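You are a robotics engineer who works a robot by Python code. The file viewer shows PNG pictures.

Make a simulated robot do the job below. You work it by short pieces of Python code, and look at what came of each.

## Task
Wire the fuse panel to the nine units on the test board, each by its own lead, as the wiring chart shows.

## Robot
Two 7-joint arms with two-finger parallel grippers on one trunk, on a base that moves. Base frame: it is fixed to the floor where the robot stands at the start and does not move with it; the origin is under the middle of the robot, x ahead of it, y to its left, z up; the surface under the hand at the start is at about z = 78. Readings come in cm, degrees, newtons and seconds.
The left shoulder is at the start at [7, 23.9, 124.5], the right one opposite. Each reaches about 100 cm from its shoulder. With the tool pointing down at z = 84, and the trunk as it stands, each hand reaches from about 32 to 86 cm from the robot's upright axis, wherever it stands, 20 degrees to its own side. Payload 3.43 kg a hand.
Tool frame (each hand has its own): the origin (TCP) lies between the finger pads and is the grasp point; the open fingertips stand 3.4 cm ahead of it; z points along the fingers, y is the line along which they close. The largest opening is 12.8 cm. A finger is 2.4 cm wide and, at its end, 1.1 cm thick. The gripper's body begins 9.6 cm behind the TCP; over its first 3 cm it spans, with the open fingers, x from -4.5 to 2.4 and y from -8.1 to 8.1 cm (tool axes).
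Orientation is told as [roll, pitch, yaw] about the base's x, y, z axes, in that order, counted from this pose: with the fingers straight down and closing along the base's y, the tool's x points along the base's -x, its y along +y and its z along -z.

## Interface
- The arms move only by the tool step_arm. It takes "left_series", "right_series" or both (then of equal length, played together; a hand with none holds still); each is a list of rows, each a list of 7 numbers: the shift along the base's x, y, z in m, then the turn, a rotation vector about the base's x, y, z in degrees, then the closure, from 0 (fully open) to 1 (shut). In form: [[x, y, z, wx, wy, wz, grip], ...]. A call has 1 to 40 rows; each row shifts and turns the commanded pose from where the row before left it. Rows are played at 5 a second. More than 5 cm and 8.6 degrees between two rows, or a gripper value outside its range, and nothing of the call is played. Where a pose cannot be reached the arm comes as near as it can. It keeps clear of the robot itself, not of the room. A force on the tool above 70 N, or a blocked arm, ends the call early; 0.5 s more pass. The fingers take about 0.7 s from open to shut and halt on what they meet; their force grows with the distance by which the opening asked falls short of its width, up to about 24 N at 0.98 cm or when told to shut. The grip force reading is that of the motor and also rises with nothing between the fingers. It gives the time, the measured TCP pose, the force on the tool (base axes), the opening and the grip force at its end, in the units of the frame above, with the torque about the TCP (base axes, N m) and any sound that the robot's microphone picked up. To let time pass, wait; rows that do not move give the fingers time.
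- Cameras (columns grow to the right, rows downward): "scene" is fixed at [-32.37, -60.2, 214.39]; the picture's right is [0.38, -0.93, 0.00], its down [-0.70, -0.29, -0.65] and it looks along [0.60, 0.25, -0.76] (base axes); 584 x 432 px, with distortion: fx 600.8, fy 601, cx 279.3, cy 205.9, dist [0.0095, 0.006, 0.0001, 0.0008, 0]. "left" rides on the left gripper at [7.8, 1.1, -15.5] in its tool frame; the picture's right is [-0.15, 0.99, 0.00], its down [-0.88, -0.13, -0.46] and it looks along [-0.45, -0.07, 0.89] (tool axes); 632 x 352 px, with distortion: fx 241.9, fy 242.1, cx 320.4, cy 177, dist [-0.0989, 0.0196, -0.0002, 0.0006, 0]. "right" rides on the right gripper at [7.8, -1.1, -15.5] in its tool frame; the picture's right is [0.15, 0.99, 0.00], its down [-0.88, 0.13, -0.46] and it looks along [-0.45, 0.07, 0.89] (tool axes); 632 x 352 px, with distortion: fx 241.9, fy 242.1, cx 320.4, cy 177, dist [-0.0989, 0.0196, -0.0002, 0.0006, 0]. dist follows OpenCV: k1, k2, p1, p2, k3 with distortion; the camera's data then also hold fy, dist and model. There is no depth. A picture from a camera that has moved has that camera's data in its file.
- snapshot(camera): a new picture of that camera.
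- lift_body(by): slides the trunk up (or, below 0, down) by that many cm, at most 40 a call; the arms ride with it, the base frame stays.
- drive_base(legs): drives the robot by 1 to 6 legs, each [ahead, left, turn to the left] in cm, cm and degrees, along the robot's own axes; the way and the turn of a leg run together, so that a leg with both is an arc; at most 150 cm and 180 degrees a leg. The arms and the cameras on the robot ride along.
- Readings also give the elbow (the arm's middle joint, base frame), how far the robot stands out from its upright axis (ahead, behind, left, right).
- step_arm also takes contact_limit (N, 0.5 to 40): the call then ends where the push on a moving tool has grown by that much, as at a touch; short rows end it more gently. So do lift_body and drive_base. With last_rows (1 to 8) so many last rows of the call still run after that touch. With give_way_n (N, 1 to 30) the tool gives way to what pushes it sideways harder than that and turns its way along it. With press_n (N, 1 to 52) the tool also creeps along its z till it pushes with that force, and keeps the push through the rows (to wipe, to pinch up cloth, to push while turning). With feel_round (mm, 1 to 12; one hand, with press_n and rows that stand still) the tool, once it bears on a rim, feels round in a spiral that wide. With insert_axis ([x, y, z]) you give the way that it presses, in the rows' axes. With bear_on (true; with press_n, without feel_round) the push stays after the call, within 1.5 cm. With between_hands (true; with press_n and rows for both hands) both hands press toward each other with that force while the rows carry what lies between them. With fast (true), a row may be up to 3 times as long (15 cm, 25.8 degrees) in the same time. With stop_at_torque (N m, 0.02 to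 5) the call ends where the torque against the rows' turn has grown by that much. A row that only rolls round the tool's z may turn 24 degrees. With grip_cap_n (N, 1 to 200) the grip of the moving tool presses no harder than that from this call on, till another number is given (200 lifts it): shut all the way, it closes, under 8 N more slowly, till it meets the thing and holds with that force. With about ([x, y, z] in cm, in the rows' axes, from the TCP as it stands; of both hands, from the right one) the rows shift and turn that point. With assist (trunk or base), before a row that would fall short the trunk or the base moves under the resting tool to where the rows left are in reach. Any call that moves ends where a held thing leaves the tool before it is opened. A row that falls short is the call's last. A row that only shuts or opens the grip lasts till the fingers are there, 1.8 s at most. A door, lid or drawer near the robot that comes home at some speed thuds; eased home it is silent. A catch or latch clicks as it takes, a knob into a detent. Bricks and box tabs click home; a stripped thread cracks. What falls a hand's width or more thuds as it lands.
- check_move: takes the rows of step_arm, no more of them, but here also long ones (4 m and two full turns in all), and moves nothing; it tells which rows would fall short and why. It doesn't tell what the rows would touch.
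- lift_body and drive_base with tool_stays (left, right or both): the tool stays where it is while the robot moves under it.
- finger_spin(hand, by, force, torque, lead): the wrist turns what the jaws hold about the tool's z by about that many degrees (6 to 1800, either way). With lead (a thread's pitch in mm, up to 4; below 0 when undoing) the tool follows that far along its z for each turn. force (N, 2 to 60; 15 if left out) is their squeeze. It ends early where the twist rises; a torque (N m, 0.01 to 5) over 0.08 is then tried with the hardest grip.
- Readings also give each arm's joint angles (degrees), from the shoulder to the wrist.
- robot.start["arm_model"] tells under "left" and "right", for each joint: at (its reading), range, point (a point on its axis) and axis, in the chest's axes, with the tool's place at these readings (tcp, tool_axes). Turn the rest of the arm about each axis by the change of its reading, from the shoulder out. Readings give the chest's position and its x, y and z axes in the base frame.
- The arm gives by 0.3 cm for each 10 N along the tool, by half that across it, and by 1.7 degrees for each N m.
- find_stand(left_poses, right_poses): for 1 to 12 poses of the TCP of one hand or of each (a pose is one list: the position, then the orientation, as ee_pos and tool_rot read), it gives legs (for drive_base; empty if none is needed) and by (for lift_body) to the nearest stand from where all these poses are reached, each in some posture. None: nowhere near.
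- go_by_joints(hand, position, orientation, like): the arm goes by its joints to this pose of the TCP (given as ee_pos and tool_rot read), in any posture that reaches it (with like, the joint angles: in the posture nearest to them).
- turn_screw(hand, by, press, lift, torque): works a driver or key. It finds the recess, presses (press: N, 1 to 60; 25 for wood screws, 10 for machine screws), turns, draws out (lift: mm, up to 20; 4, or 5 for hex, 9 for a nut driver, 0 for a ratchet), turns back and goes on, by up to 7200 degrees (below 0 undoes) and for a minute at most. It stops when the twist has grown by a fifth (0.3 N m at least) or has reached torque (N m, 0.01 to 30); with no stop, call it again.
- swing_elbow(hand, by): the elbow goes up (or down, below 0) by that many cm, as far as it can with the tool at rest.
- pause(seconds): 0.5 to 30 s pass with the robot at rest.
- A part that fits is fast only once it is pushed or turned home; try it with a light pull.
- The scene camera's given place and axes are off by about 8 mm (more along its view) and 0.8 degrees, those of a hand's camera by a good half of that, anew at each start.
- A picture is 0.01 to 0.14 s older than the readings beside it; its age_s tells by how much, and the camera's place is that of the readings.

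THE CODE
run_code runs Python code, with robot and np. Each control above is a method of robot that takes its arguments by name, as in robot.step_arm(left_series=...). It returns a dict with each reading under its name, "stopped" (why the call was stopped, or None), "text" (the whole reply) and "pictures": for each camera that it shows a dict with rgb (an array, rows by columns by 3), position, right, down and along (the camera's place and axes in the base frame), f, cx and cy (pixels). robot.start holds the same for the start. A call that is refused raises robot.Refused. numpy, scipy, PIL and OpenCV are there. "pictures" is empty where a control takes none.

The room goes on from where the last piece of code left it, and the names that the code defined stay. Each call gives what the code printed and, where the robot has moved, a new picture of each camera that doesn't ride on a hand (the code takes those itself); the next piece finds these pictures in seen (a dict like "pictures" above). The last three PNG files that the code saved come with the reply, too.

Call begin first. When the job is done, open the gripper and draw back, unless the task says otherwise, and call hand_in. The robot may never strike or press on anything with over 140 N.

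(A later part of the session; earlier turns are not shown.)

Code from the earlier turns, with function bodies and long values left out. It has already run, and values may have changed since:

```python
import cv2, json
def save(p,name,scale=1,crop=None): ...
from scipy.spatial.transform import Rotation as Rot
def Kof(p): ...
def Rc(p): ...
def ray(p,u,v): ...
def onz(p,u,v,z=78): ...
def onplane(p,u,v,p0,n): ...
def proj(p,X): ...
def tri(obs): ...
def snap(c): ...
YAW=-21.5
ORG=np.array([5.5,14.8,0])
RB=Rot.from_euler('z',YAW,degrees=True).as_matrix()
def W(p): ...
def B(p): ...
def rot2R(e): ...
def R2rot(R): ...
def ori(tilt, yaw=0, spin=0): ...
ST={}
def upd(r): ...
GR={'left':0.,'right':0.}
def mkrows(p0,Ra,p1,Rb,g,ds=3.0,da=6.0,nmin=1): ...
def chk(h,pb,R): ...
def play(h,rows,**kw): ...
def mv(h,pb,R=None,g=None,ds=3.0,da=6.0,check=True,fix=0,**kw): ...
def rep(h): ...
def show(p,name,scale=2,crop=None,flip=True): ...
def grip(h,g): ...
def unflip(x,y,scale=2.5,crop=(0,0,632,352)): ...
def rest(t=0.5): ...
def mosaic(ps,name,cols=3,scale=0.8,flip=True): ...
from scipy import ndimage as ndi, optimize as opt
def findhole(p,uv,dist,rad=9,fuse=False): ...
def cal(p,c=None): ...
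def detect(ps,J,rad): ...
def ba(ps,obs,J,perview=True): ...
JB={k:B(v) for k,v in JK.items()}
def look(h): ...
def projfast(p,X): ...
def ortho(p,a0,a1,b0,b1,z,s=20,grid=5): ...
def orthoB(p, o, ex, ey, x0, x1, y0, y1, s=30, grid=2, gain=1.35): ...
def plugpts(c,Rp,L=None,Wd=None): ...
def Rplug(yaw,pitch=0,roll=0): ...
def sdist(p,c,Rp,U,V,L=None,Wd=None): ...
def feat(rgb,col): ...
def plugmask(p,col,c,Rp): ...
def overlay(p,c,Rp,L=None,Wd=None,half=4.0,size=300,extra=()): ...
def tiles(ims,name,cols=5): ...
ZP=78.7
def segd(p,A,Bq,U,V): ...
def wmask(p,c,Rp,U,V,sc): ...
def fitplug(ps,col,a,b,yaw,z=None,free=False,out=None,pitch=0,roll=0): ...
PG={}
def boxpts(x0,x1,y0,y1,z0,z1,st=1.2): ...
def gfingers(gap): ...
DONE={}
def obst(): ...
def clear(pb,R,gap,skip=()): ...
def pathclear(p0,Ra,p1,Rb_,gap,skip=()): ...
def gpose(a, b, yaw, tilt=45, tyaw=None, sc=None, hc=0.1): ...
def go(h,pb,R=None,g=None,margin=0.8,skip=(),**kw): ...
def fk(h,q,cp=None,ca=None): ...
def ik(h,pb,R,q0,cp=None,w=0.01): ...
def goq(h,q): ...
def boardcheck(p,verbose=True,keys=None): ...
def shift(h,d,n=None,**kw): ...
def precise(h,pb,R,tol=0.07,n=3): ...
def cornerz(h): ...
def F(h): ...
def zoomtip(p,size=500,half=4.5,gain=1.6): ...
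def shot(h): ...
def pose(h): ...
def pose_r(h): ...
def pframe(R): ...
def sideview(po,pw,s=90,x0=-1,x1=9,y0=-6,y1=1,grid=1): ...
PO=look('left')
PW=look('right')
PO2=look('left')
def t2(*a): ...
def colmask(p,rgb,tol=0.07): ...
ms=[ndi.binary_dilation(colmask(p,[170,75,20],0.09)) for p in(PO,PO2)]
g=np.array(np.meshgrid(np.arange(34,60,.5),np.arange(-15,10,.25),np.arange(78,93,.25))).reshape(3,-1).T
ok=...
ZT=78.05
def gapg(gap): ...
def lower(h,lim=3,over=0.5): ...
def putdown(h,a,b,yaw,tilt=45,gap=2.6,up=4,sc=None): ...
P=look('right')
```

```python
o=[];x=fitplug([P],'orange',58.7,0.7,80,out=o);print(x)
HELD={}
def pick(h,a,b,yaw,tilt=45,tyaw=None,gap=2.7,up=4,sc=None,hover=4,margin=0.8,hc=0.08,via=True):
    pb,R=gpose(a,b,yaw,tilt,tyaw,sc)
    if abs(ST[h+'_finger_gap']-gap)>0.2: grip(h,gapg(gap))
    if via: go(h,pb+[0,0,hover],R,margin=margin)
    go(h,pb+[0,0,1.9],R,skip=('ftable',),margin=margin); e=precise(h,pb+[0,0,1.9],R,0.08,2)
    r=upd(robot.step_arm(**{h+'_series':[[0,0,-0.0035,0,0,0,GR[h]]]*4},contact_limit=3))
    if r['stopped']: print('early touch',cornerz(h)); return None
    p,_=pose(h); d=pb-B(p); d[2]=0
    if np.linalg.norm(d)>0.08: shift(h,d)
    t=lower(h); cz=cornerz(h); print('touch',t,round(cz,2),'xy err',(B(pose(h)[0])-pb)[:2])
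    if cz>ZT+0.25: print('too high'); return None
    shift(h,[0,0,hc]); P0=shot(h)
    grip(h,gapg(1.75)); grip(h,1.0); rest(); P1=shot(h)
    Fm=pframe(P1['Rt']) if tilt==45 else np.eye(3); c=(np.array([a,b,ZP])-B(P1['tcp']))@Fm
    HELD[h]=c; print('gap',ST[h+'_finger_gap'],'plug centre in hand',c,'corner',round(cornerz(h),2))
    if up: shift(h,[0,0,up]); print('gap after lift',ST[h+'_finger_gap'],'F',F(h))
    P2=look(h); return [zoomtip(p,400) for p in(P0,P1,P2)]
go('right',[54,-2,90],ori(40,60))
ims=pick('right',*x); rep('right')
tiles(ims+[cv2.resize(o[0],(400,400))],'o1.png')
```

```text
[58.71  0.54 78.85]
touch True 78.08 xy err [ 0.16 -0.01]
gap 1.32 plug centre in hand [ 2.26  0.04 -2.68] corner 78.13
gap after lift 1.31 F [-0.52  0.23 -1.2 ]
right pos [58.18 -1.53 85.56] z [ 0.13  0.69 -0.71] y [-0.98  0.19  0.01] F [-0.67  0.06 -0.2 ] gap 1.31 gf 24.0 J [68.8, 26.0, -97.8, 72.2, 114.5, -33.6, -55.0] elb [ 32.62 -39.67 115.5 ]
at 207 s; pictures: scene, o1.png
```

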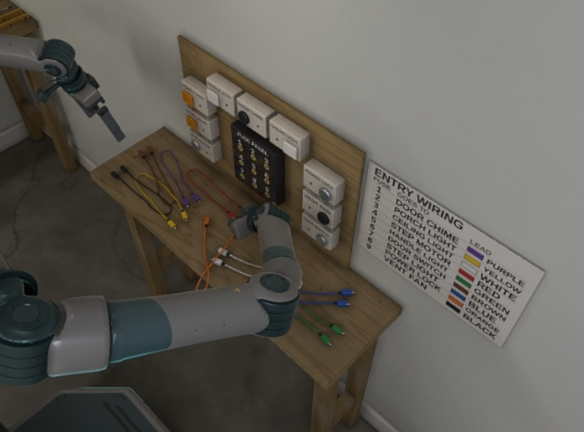

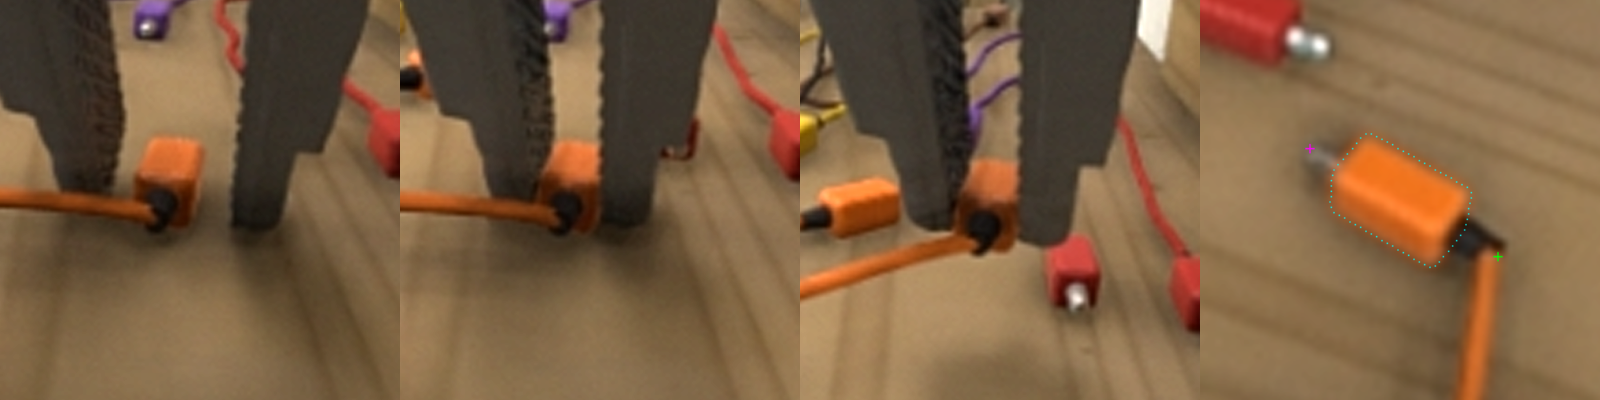

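```python
def iori(roll=0,tilt=45): return RB@Rot.from_euler('z',-0.3,degrees=True).as_matrix()@Rot.from_euler('x',roll,degrees=True).as_matrix()@RB.T@ori(tilt)
def tipoff(h): return HELD[h]+np.array([2.25,0,0])
def ipose(h,k,dist,roll=0,off=(0,0)):
    R=iori(roll); t=tipoff(h)*[1,0,1]
    return JB[k]+np.array([-dist,off[0],off[1]])-pframe(R)@t,R
go('right',[55,-2,90],ori(45,40))
pb,R=ipose('right','8',6); go('right',pb,R)
pb,R=ipose('right','8',2.5); go('right',pb,R); print(precise('right',pb,R))
go('left',[48,24,102],ori(40,-40)); go('left',[52,15,96],ori(50,-70))
PO=look('left'); PW=look('right'); boardcheck(PO); boardcheck(PW); rep('right')
show(PO,'left.png',2); save(sideview(PO,PW),'o1.png')
```

```text
0.1687576517864763
jack offsets steplight(0.09,0.15) motor(0.08,0.27) fan(0.54,-0.06)
jack offsets 6(0.07,0.15) 9(0.07,0.16) motor(-0.08,0.21) fan(0.13,0.10) switch(0.16,0.15)
right pos [60.42  1.59 93.29] z [ 0.71 -0.01 -0.7 ] y [ 0.01  1.   -0.  ] F [-0.61 -0.35  0.2 ] gap 1.31 gf 23.9 J [59.6, 12.9, -79.9, 92.9, 16.2, -83.7, 78.0] elb [ 32.42 -30.48 109.36]
at 219 s; pictures: scene, left.png, o1.png
```

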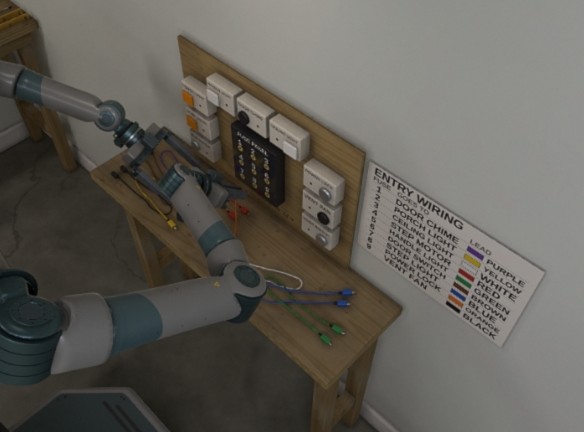

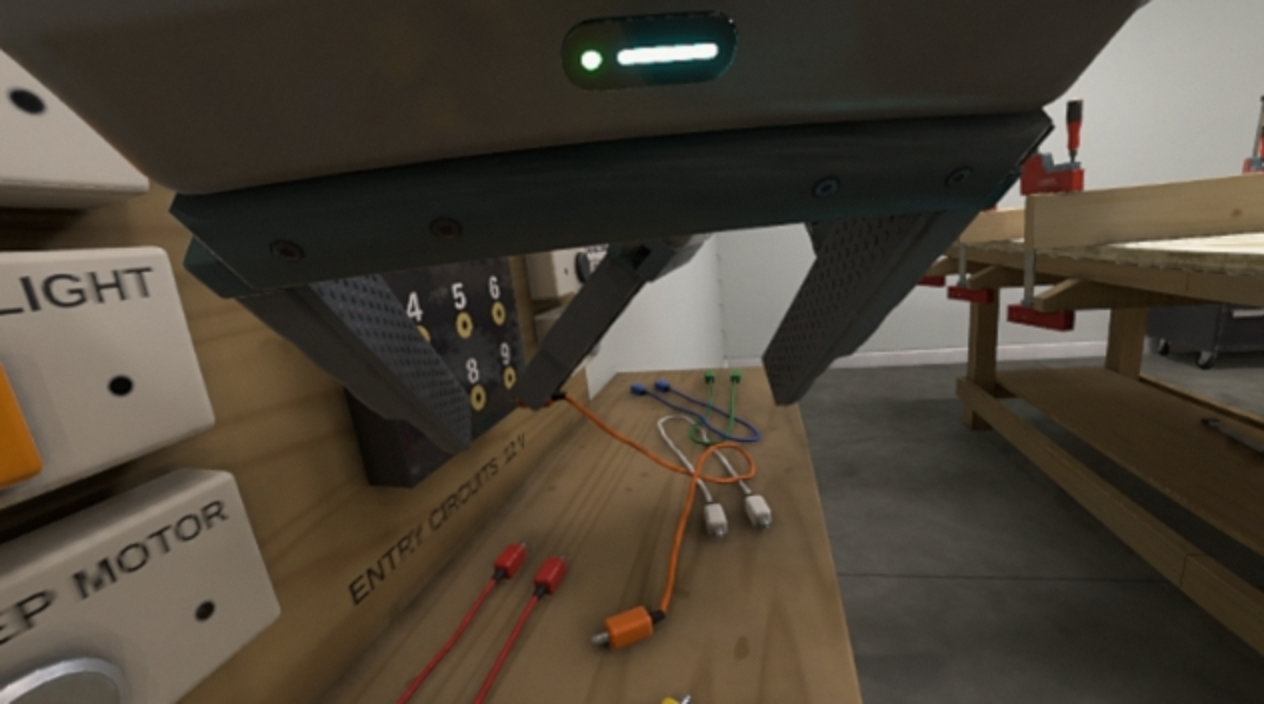

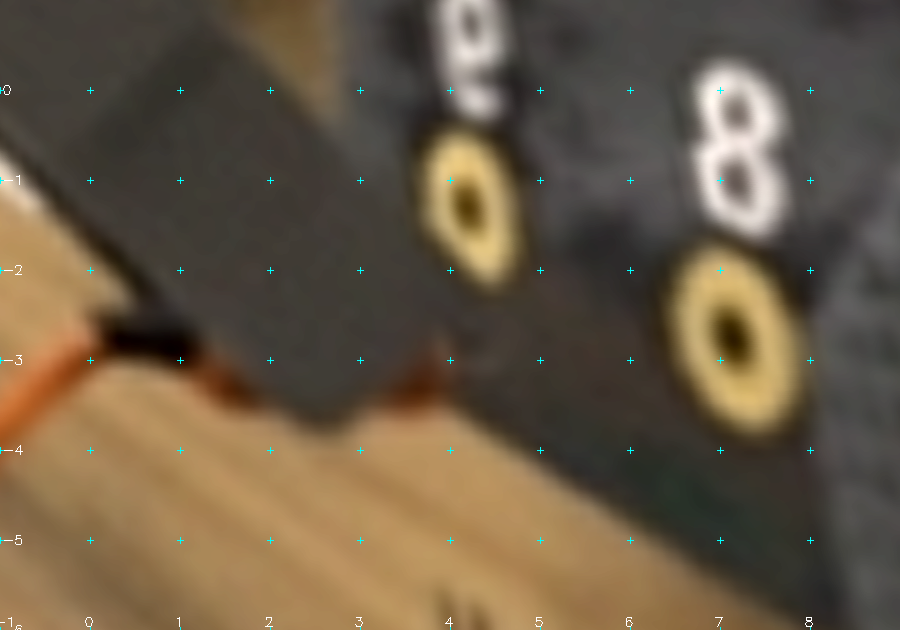

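```python
AX=np.array([np.cos(np.radians(-0.3)),np.sin(np.radians(-0.3)),0])
def tip(h):
    p,R=pose(h); return B(p)+pframe(R)@(tipoff(h)*[1,0,1])
def state(h,k,msg=''): print(msg,'tip-jack',tip(h)-JB[k],'F',F(h),'T',RB.T@np.array(ST[h+'_ft_torque']),'gap',ST[h+'_finger_gap'])
shift('right',AX*1.8); state('right','8')
r=shift('right',AX*2.0,n=16,contact_limit=4); state('right','8'); print([l for l in r['text'].split('\n') if 'sound' in l or 'click' in l or 'heard' in l])
PO=look('left'); PW=look('right'); state('right','8')
save(sideview(PO,PW),'o1.png')
```

```text
tip-jack [-0.67 -0.07 -0.02] F [-0.07  0.19 -1.  ] T [ 0.01 -0.01 -0.01] gap 1.31
STOPPED stopped in row 11 (right hand): the force on the tool changed by as much as was asked; the commanded pose now lies on the row's line, as far along as the tool got
 tip-jack [ 0.43 -0.17 -0.01] F [-0.45 -1.04 -0.1 ] T [-0.03 -0.03 -0.02] gap 1.31
[]
 tip-jack [ 0.52 -0.05  0.11] F [-0.11 -2.73  2.1 ] T [-0.08 -0.09 -0.11] gap 1.31
at 223 s; pictures: scene, o1.png
```

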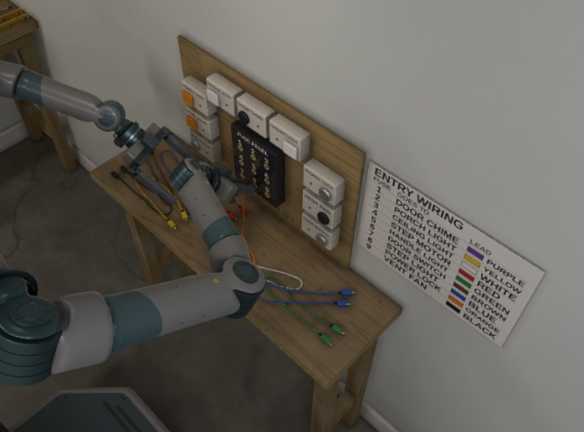

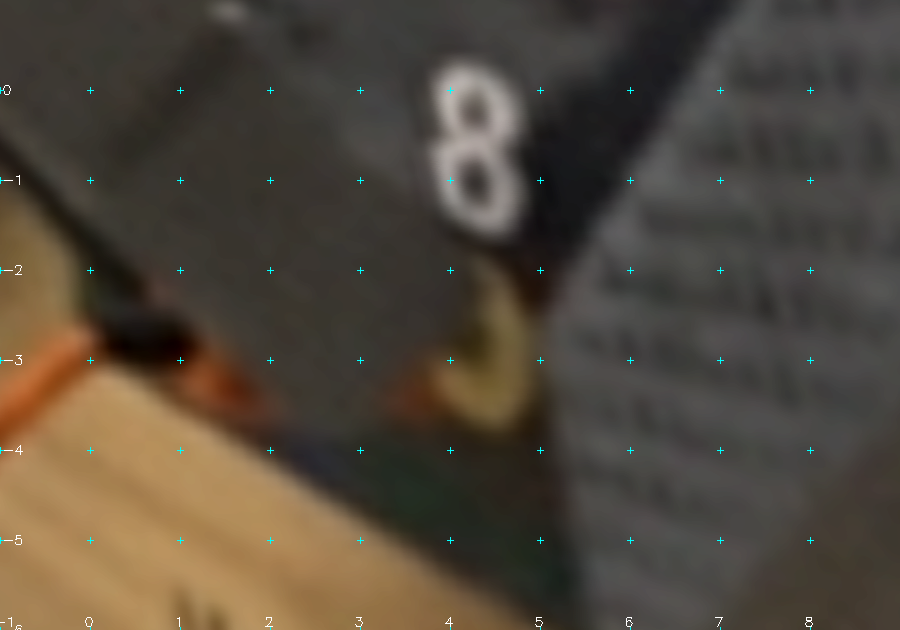

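```python
def snd(r):
    ks=[k for k in r if k not in robot.start and k not in('left joints allow a turn about the tool\'s z of','right joints allow a turn about the tool\'s z of')]
    return {k:r[k] for k in ks}
for i in range(5):
    r=play('right',[list(RB@AX*0.0015)+[0,0,0,1.0]]+[[0,0,0,0,0,0,1.0]]*3); state('right','8',i); print(snd(r))
    if F('right')[0]<-14: break
PO=look('left'); PW=look('right')
save(sideview(PO,PW),'o1.png')
```

```text
0 tip-jack [ 0.33 -0.12 -0.09] F [-1.11 -3.45  1.8 ] T [-0.09 -0.09 -0.15] gap 1.31
{'left_mean force': [0.05, -0.31, 0.29], 'right_mean force': [-1.9, -3.06, 1.87]}
1 tip-jack [ 0.34 -0.12 -0.1 ] F [-4.61 -3.86  4.3 ] T [-0.15 -0.07 -0.2 ] gap 1.31
{'left_mean force': [0.19, -0.48, 0.08], 'right_mean force': [-4.68, -2.48, 2.74]}
2 tip-jack [ 0.57 -0.16  0.06] F [-6.52 -4.18  1.7 ] T [-0.14  0.04 -0.16] gap 1.31
{'left_mean force': [-0.14, -0.2, 0.15], 'right_mean force': [-7.01, -1.57, 2.95]}
3 tip-jack [ 0.63 -0.16  0.06] F [-8.66 -3.95  4.  ] T [-0.15  0.04 -0.15] gap 1.31
{'left_mean force': [0.24, -0.26, 0.26], 'right_mean force': [-8.41, -0.7, 3.9]}
4 tip-jack [ 0.57 -0.21  0.04] F [-10.44  -4.33   3.4 ] T [-0.08  0.15 -0.15] gap 1.31
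{'left_mean force': [-0.15, 0.01, 0.02], 'right_mean force': [-10.53, 0.08, 2.78]}
at 229 s; pictures: scene, o1.png
```

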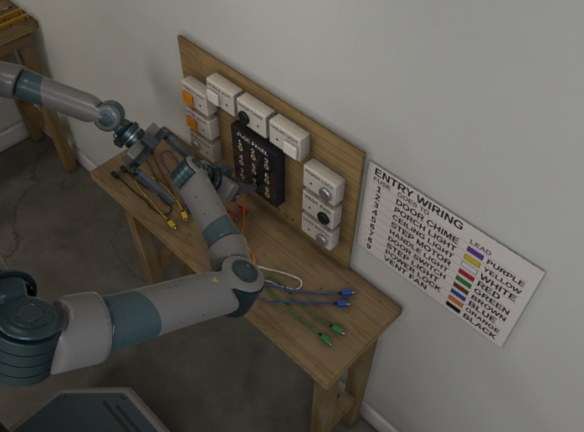

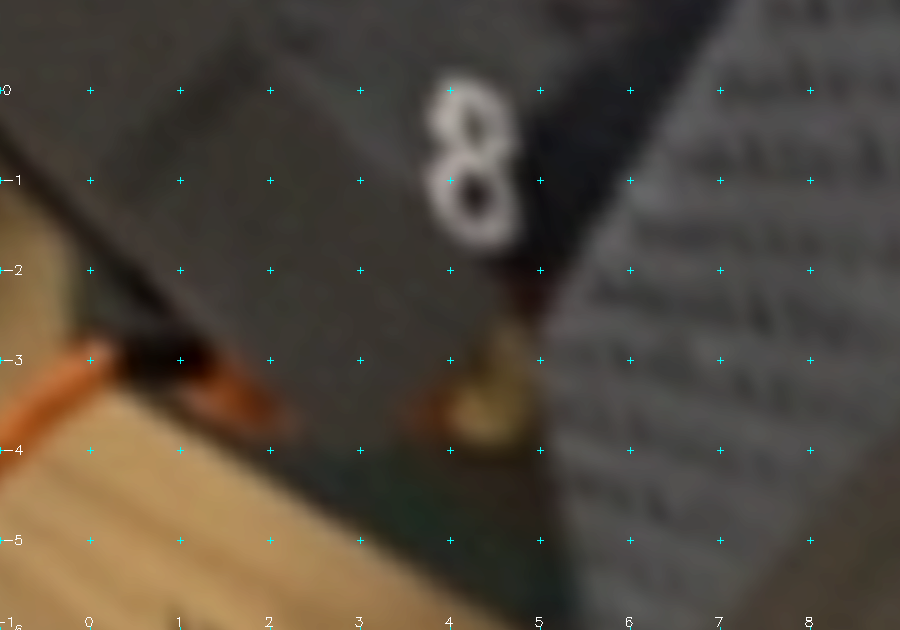

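```python
def MF(h): return RB.T@np.array(ST[h+'_mean force'])
Z=[zoomtip(shot('right'),400)]
for i in range(4):
    r=play('right',[list(RB@AX*0.0015)+[0,0,0,1.0]]+[[0,0,0,0,0,0,1.0]]*3); state('right','8',i); print(MF('right'),[k for k in snd(r)], B(pose_r('right')[0]))
    if MF('right')[0]<-17: break
print(r['text'])
Z.append(zoomtip(shot('right'),400)); tiles(Z,'o2.png')
PO=look('left'); PW=look('right')
save(sideview(PO,PW),'o1.png')
```

```text
0 tip-jack [ 0.61 -0.21  0.03] F [-11.04  -4.45   3.7 ] T [-0.1   0.11 -0.16] gap 1.31
[-11.68  -4.17   4.11] ['left_mean force', 'right_mean force'] [63.68  1.4  93.24]
1 tip-jack [ 0.97 -0.13  0.  ] F [-8.66 -5.02  4.2 ] T [-0.13  0.12 -0.24] gap 1.31
[-9.14 -4.65  3.92] ['left_mean force', 'right_mean force', 'heard'] [63.73  1.38 93.2 ]
2 tip-jack [ 1.   -0.17 -0.08] F [-9.89 -4.65  0.9 ] T [-0.1   0.15 -0.16] gap 1.31
[-9.56 -4.29  2.38] ['left_mean force', 'right_mean force'] [63.93  1.42 93.18]
3 tip-jack [ 1.02 -0.11 -0.03] F [-13.26  -4.26   2.9 ] T [-0.1   0.22 -0.13] gap 1.31
[-12.2   -3.56   2.73] ['left_mean force', 'right_mean force'] [63.93  1.41 93.19]
clock: 232.4
left_ee_pos: [59.18, 9.63, 96.07]
left_tool_rot: [0.3, -50.1, -91.5]
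left_contact_force: [0.5, 0.1, -0.2]
left_mean force: [0.13, -0.12, 0.36]
left_ft_torque: [-0.01, 0.0, 0.02]
left_finger_gap: 12.8
left_finger_force: 0.1
left_joint angles: [78.3, 51.0, -103.6, 101.9, 108.0, -23.5, -38.8]
left_elbow: [48.61, 57.36, 123.91]
right_ee_pos: [65.5, -7.32, 93.19]
right_tool_rot: [-0.6, -44.4, -21.8]
right_contact_force: [-13.9, 0.9, 2.9]
right_mean force: [-12.66, 1.16, 2.73]
right_ft_torque: [-0.01, 0.24, -0.13]
right_finger_gap: 1.31
right_finger_force: 24.4
right_joint angles: [60.8, 11.2, -78.2, 85.2, 18.3, -78.8, 74.1]
right_elbow: [25.6, -24.55, 110.31]
right joints allow a turn about the tool's z of: [140.0, -300.0]
trunk travel left (down, up): [-78.5, 15.5]
robot x, y, heading: [-4.84, 18.92, -21.8]
stands out: [78.7, 29.9, 63.3, 36.4]
chest position: [-4.87, 19.01, 130.39]
chest axes: [[0.9296, -0.3687, -0.0025], [0.3687, 0.9296, -0.0007], [0.0026, -0.0002, 1.0]]
at 233 s; pictures: scene, o2.png, o1.png
```

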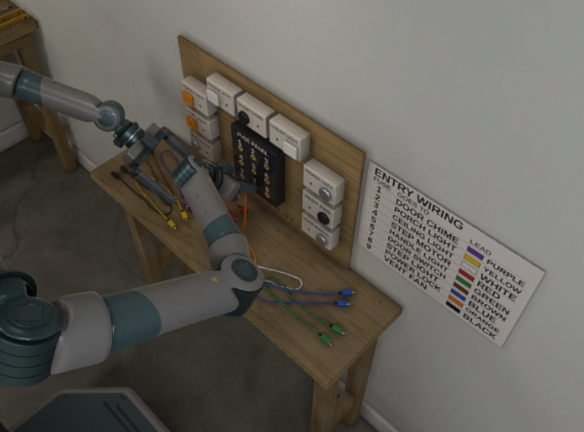

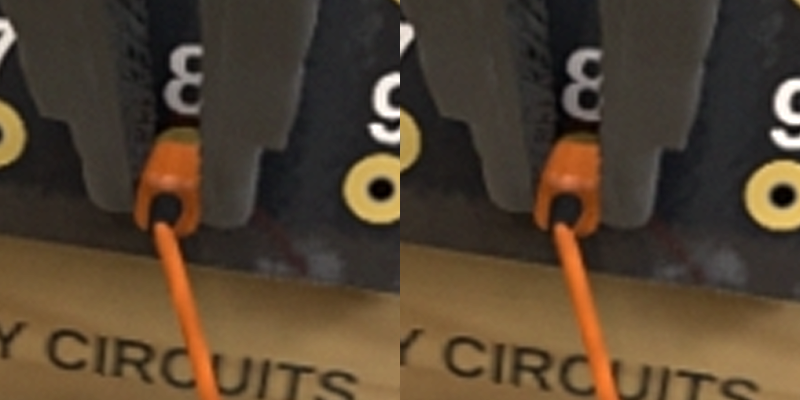

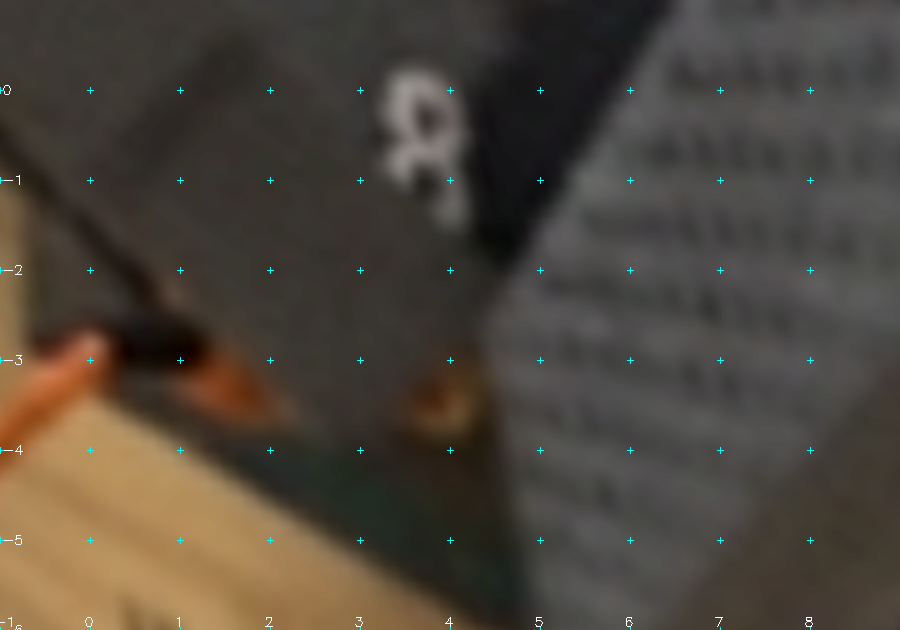

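```python
print(ST['heard'])
for i in range(7):
    r=play('right',[list(-RB@AX*0.0015)+[0,0,0,1.0]]+[[0,0,0,0,0,0,1.0]]*3); state('right','8',i); print(MF('right'),r.get('heard'))
    if MF('right')[0]>1.0: break
```

```text
snap
0 tip-jack [ 1.01 -0.11 -0.03] F [-11.59  -4.67   1.4 ] T [-0.09  0.22 -0.13] gap 1.31
[-12.15  -4.66   2.16] None
1 tip-jack [ 1.12 -0.17 -0.03] F [-5.76 -3.67  0.9 ] T [-0.07  0.09 -0.11] gap 1.31
[-6.71 -3.47  2.18] None
2 tip-jack [ 1.22 -0.1   0.01] F [-2.17 -3.22  0.7 ] T [-0.09  0.04 -0.11] gap 1.31
[-3.08 -3.36  1.65] None
3 tip-jack [ 1.22 -0.11  0.01] F [-0.31 -3.03  2.6 ] T [-0.11 -0.02 -0.13] gap 1.31
[-1.41 -3.77  1.44] None
4 tip-jack [ 1.07 -0.19  0.07] F [ 1.78 -3.17  1.2 ] T [-0.11 -0.11 -0.13] gap 1.31
[ 1.87 -3.63  1.53] None
at 238 s; pictures: scene
```

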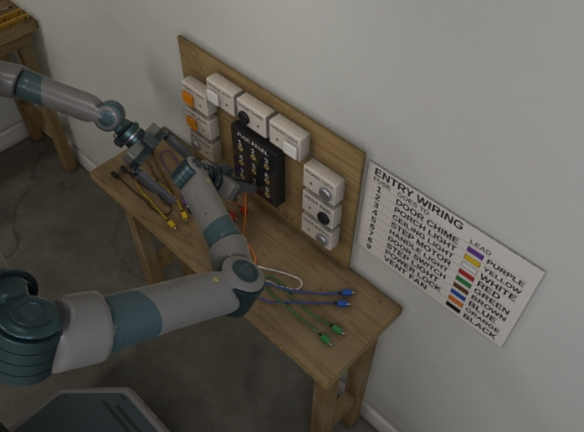

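```python
def release(h,k,gap=2.5,back=7):
    grip(h,gapg(gap)); rest(); R=RB.T@pose(h)[1]
    r=shift(h,-R[:,2]*3,n=3); r=shift(h,-R[:,2]*(back-3)); DONE[k]=True; print('released',k,'F',F(h))
shift('right',AX*0.1)
release('right','8')
go('left',[50,13,94],ori(50,-75))
PO=look('left'); PW=look('right')
def jview(p,k,s=70,gain=1.7): return orthoB(p,JB[k],AX,[0,0,1],-5.5,1.5,-3,3,s,1,gain)
show(PO,'left.png',2);show(PW,'right.png',2); save(jview(PO,'8',100),'o1.png')
```

```text
released 8 F [-0.15 -0.17 -0.1 ]
at 244 s; pictures: scene, left.png, right.png, o1.png
```

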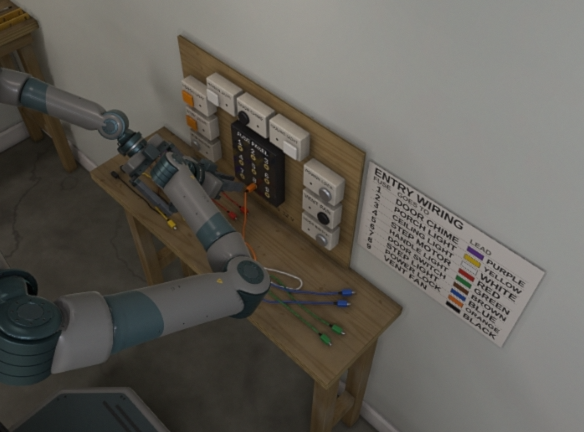

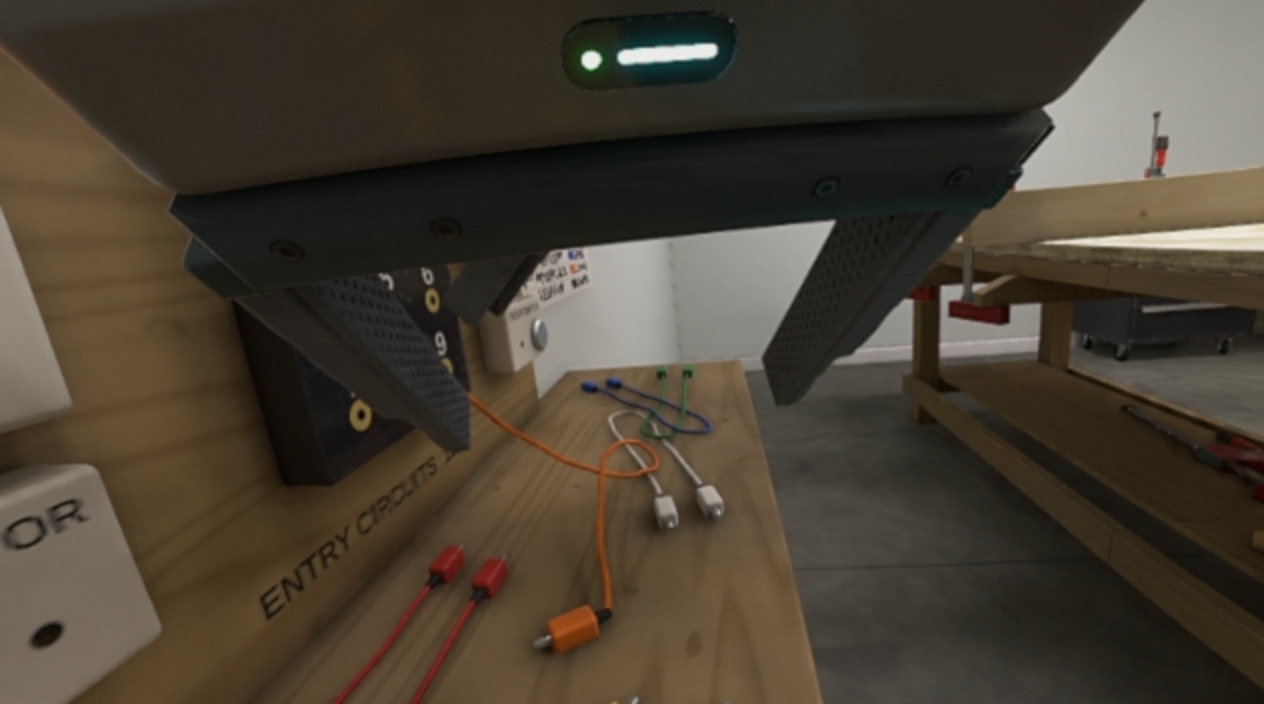

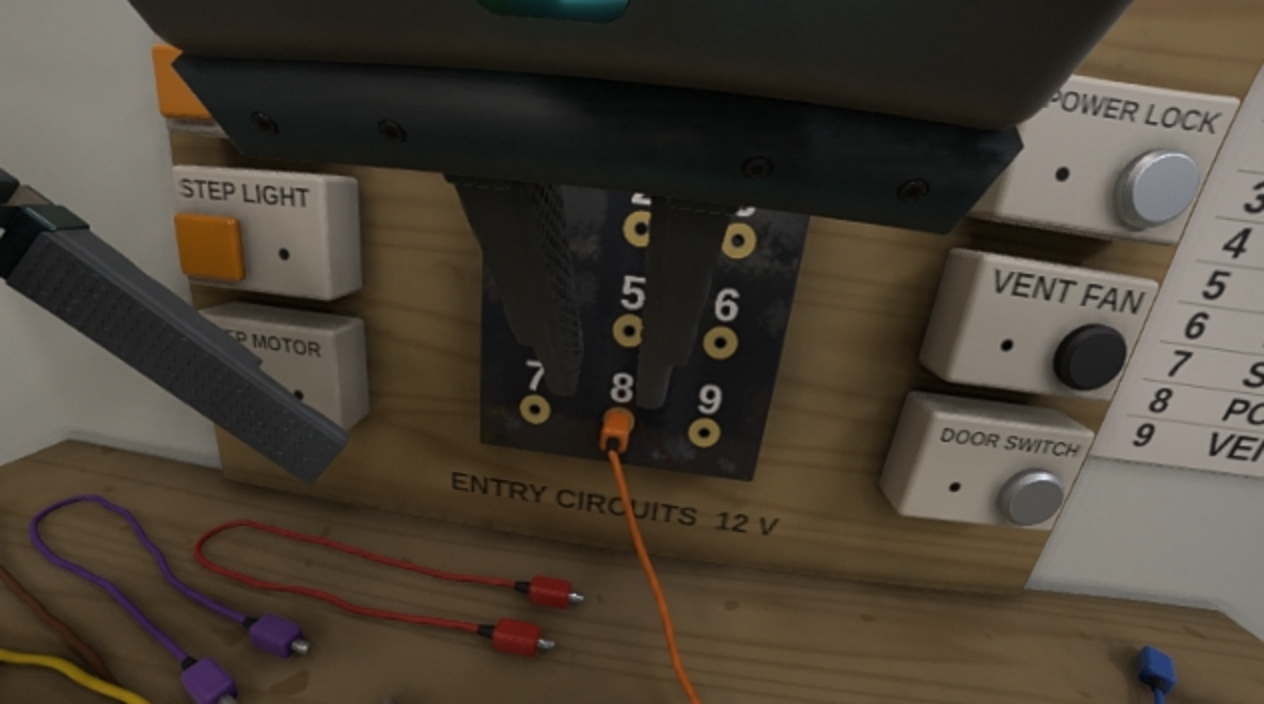

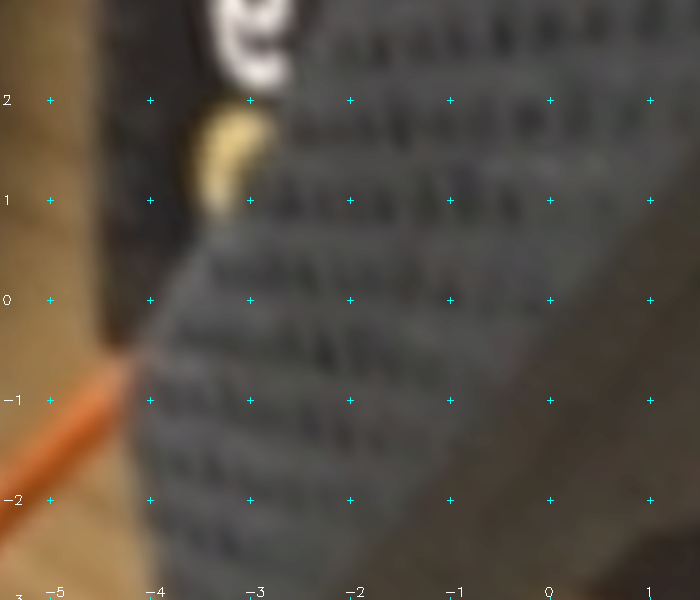

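```python
go('right',[50,-8,100],ori(25,0),g=0)
go('left',[54,12,96],ori(42,-70))
PO=look('left'); save(jview(PO,'8',100),'o1.png')
go('left',[48,26,102],ori(30,-35)); go('left',[46,38,106],ori(15,0))
go('right',[52,-6,95],ori(0,0)); P=look('right'); show(P,'right.png',2); save(ortho(P,36,70,-32,20,78.7,26),'o2.png'); rep('right')
```

```text
right pos [51.89 -6.17 95.07] z [ 0.  0. -1.] y [-0.  1.  0.] F [ 0.63 -0.5  -0.4 ] gap 12.8 gf 0.0 J [61.9, 17.5, -64.9, 88.3, 61.9, -103.1, 61.1] elb [ 32.92 -34.1  112.6 ]
at 253 s; pictures: scene, o1.png, right.png, o2.png
```

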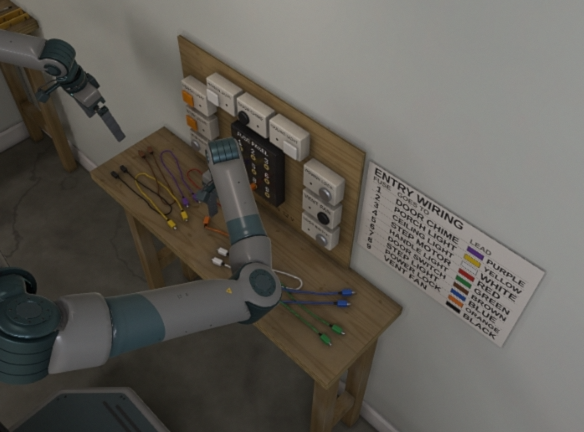

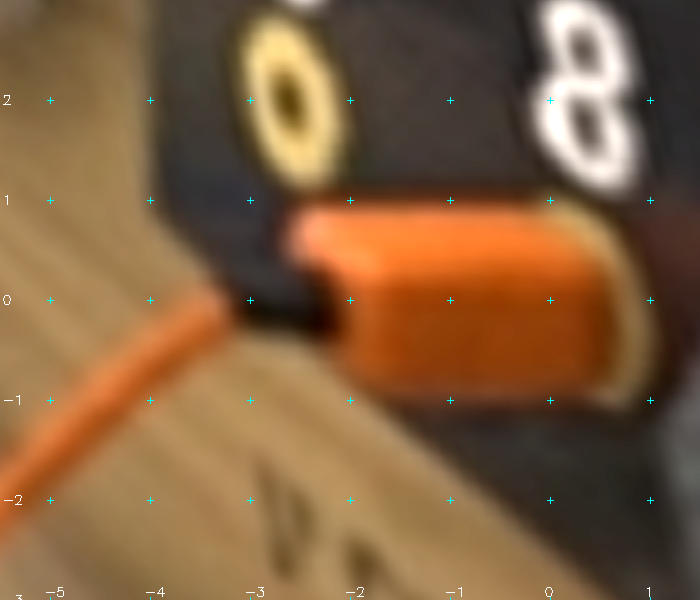

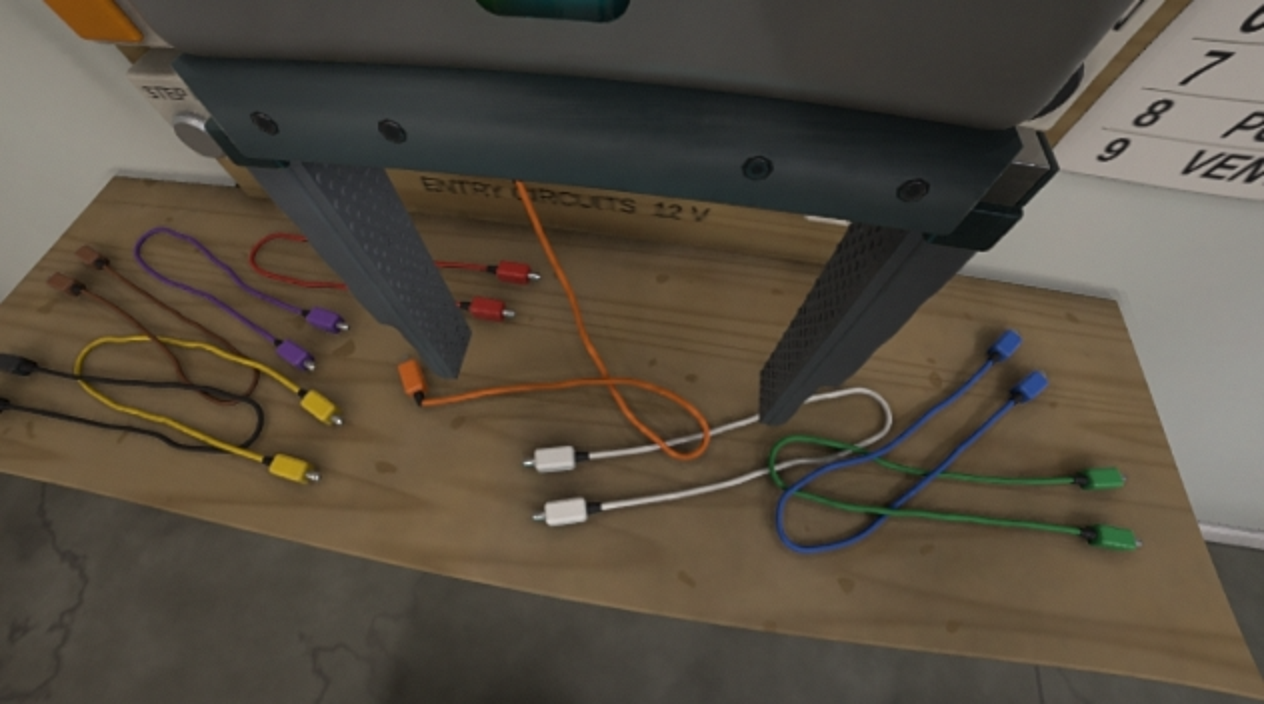

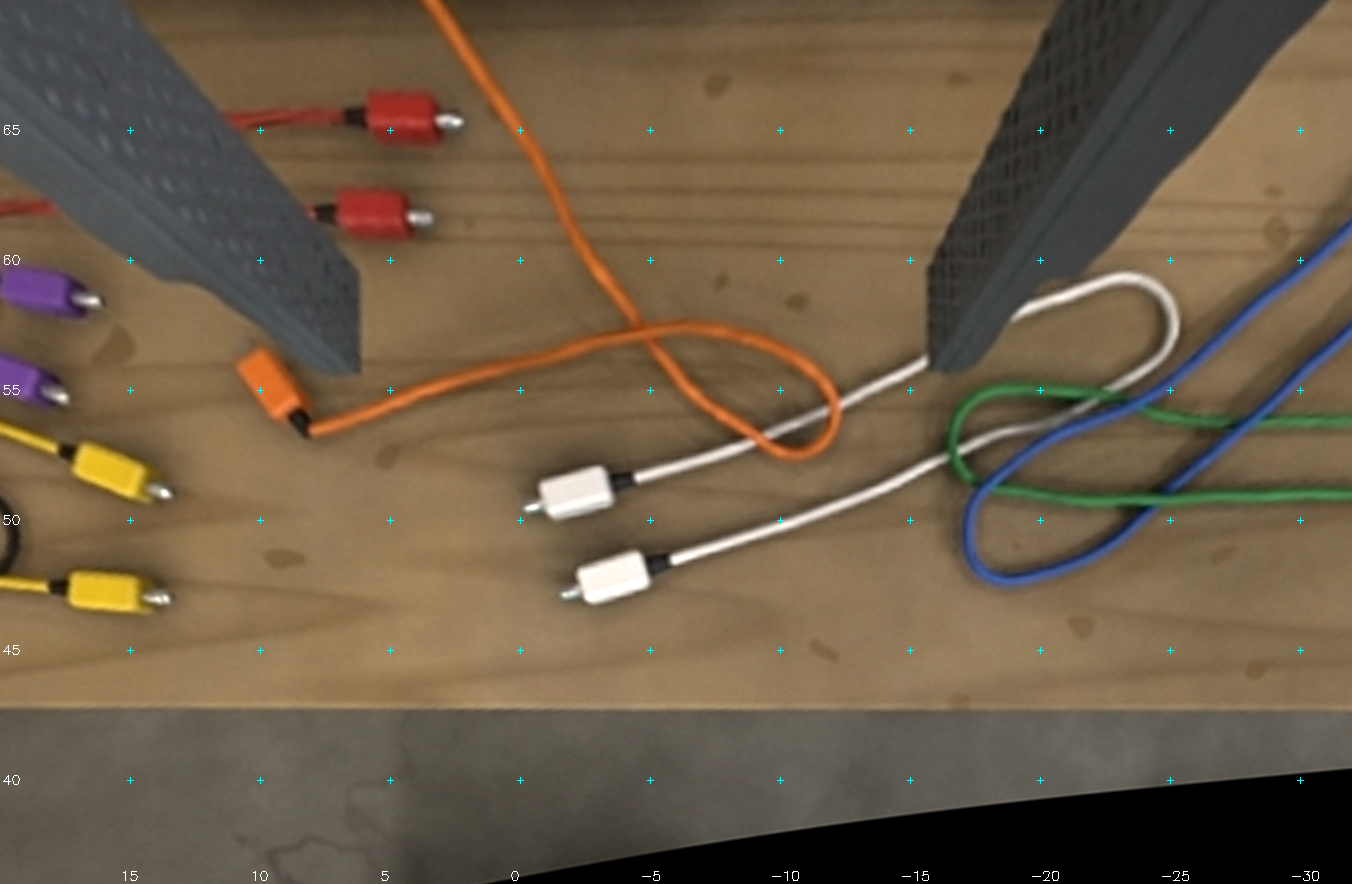

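```python
rest(20); Pn=look('right')
save(np.hstack([ortho(P,44,70,-18,14,78.7,22),ortho(Pn,44,70,-18,14,78.7,22)]),'o2.png')
r=upd(robot.swing_elbow(hand='right',by=12)); rep('right')
```

```text
right pos [51.85 -6.03 95.15] z [ 0.  0. -1.] y [-0.  1.  0.] F [-0.22  0.56 -0.3 ] gap 12.8 gf 0.1 J [81.2, 20.6, -94.9, 88.2, 81.6, -81.6, 68.4] elb [ 36.12 -35.88 124.19]
at 275 s; pictures: scene, o2.png
```

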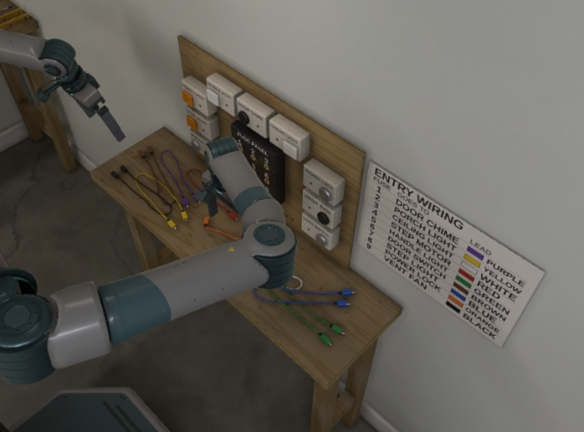

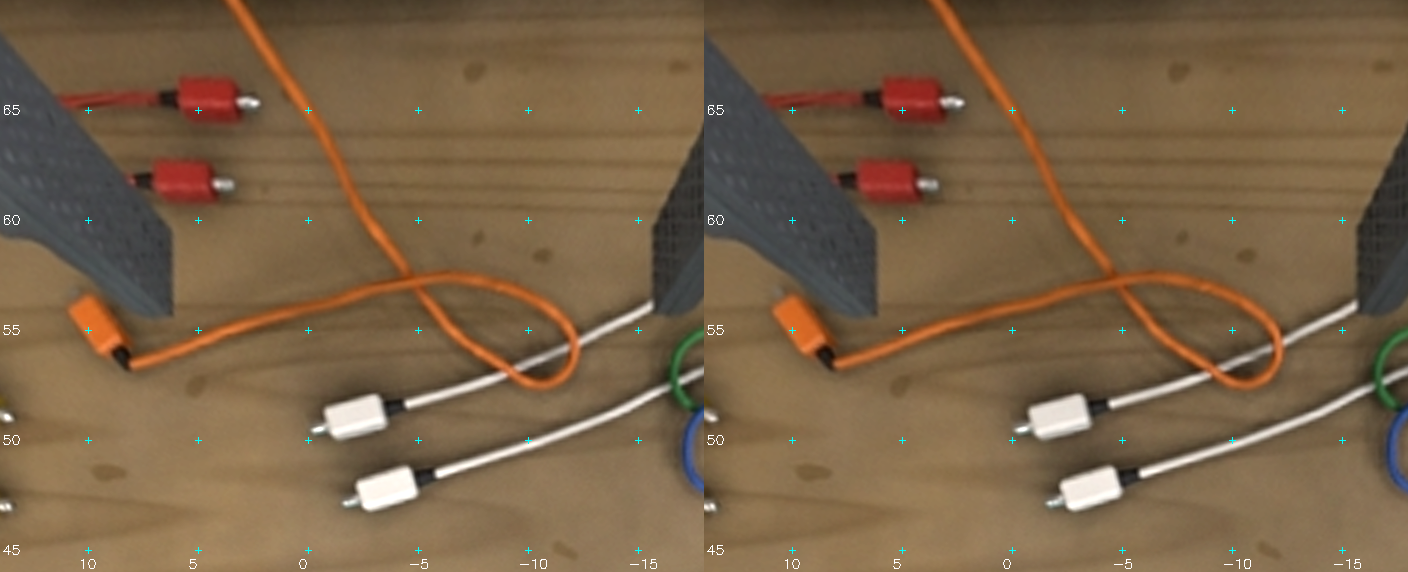

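```python
go('right',[48,-6,102],ori(15,0))
def basepos(): 
    x,y,hd=ST['robot x, y, heading']; return B([x,y,0])[:2],hd-YAW
def drive(da,db):
    r=upd(robot.drive_base(legs=[[da,db,0]])); print('drive',r['stopped'],basepos()); return r
drive(0,18)
go('right',[54,14,100],ori(45,0)); boardcheck(look('right'))
go('left',[48,62,102],ori(25,-45)); rep('left')
go('right',[52,36,92],ori(15,40)); rep('right')
P=look('right'); PLf=look('left'); o=[]
x=fitplug([P],'black',*PG['K2'],out=o); print(x,PG['K2'],fitplug([PLf],'black',*PG['K2'],out=o))
show(PLf,'left.png',2); tiles(o,'o1.png')
pb,R=gpose(*x); print(chk('right',pb,R)['text'])
```

```text
drive None (array([-11.34,  18.56]), -0.3000000000000007)
jack offsets 1(-0.19,0.04) 4(-0.18,0.02) 6(-0.18,0.03) 7(-0.19,0.01) 9(-0.19,0.02) steplight(-0.19,0.03) motor(-0.20,0.04) lock(-0.20,0.02) fan(-0.20,0.02) switch(-0.19,0.01)
left pos [ 48.05  61.98 102.  ] z [ 0.3  -0.3  -0.91] y [0.71 0.71 0.  ] F [-0.2   0.24 -0.4 ] gap 12.8 gf 0.1 J [100.5, 74.0, -114.1, 104.7, 96.6, -51.5, -18.0] elb [ 10.63  82.79 131.89]
right pos [52.15 36.24 91.89] z [ 0.2   0.16 -0.97] y [-0.65  0.76 -0.  ] F [ 0.39 -0.17 -0.3 ] gap 12.8 gf 0.0 J [79.7, -4.4, -101.5, 72.5, 72.8, -65.3, 41.6] elb [ 37.25   0.84 122.88]
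[50.83 44.09 84.65] [50.75 44.06 85.05] [50.85 43.81 90.88]
every row is in reach
at 287 s; pictures: scene, left.png, o1.png
```

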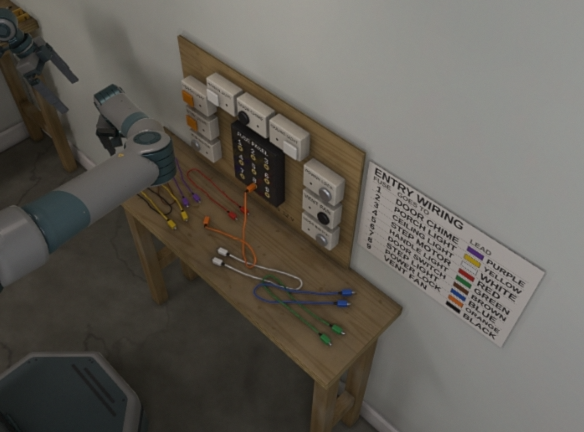

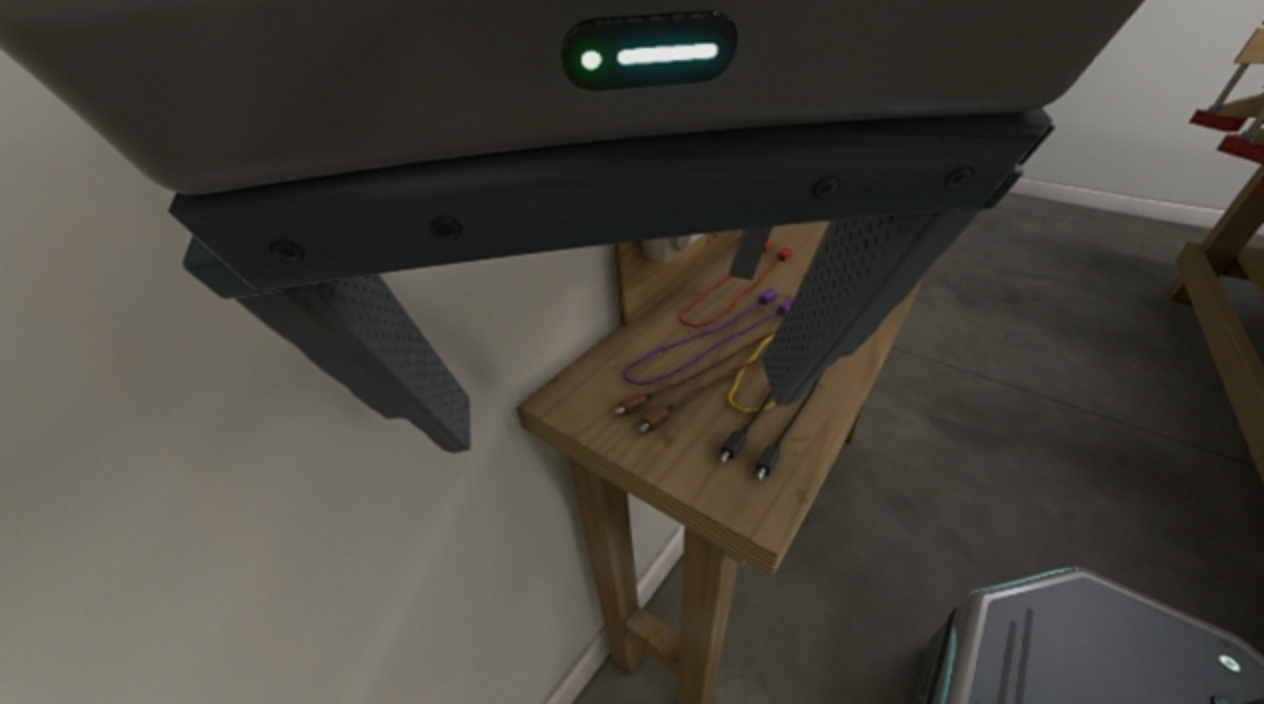

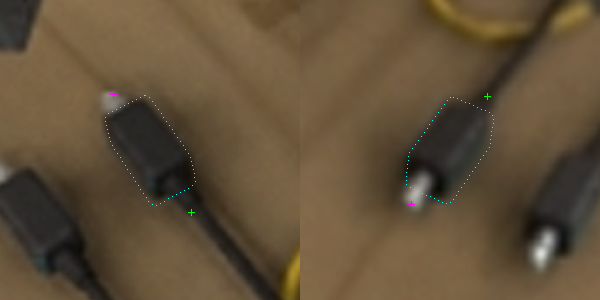

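```python
ims=pick('right',50.82,44.0,87,gap=2.4,sc=-0.85); rep('right')
go('left',[46,58,98],ori(35,-65))
PLf=look('left'); show(PLf,'left.png',2); tiles(ims,'o1.png')
```

```text
touch True 78.07 xy err [-0.05 -0.09]
gap 1.3 plug centre in hand [ 2.35 -0.04 -2.62] corner 78.07
gap after lift 1.3 F [-0.52 -0.31  0.2 ]
right pos [50.66 41.57 85.41] z [ 0.04  0.71 -0.71] y [-1.    0.05 -0.01] F [-0.23 -0.52 -0.5 ] gap 1.3 gf 24.1 J [63.3, 2.0, -91.9, 66.3, 89.6, -36.0, -33.9] elb [ 33.52  -4.37 111.02]
at 304 s; pictures: scene, left.png, o1.png
```

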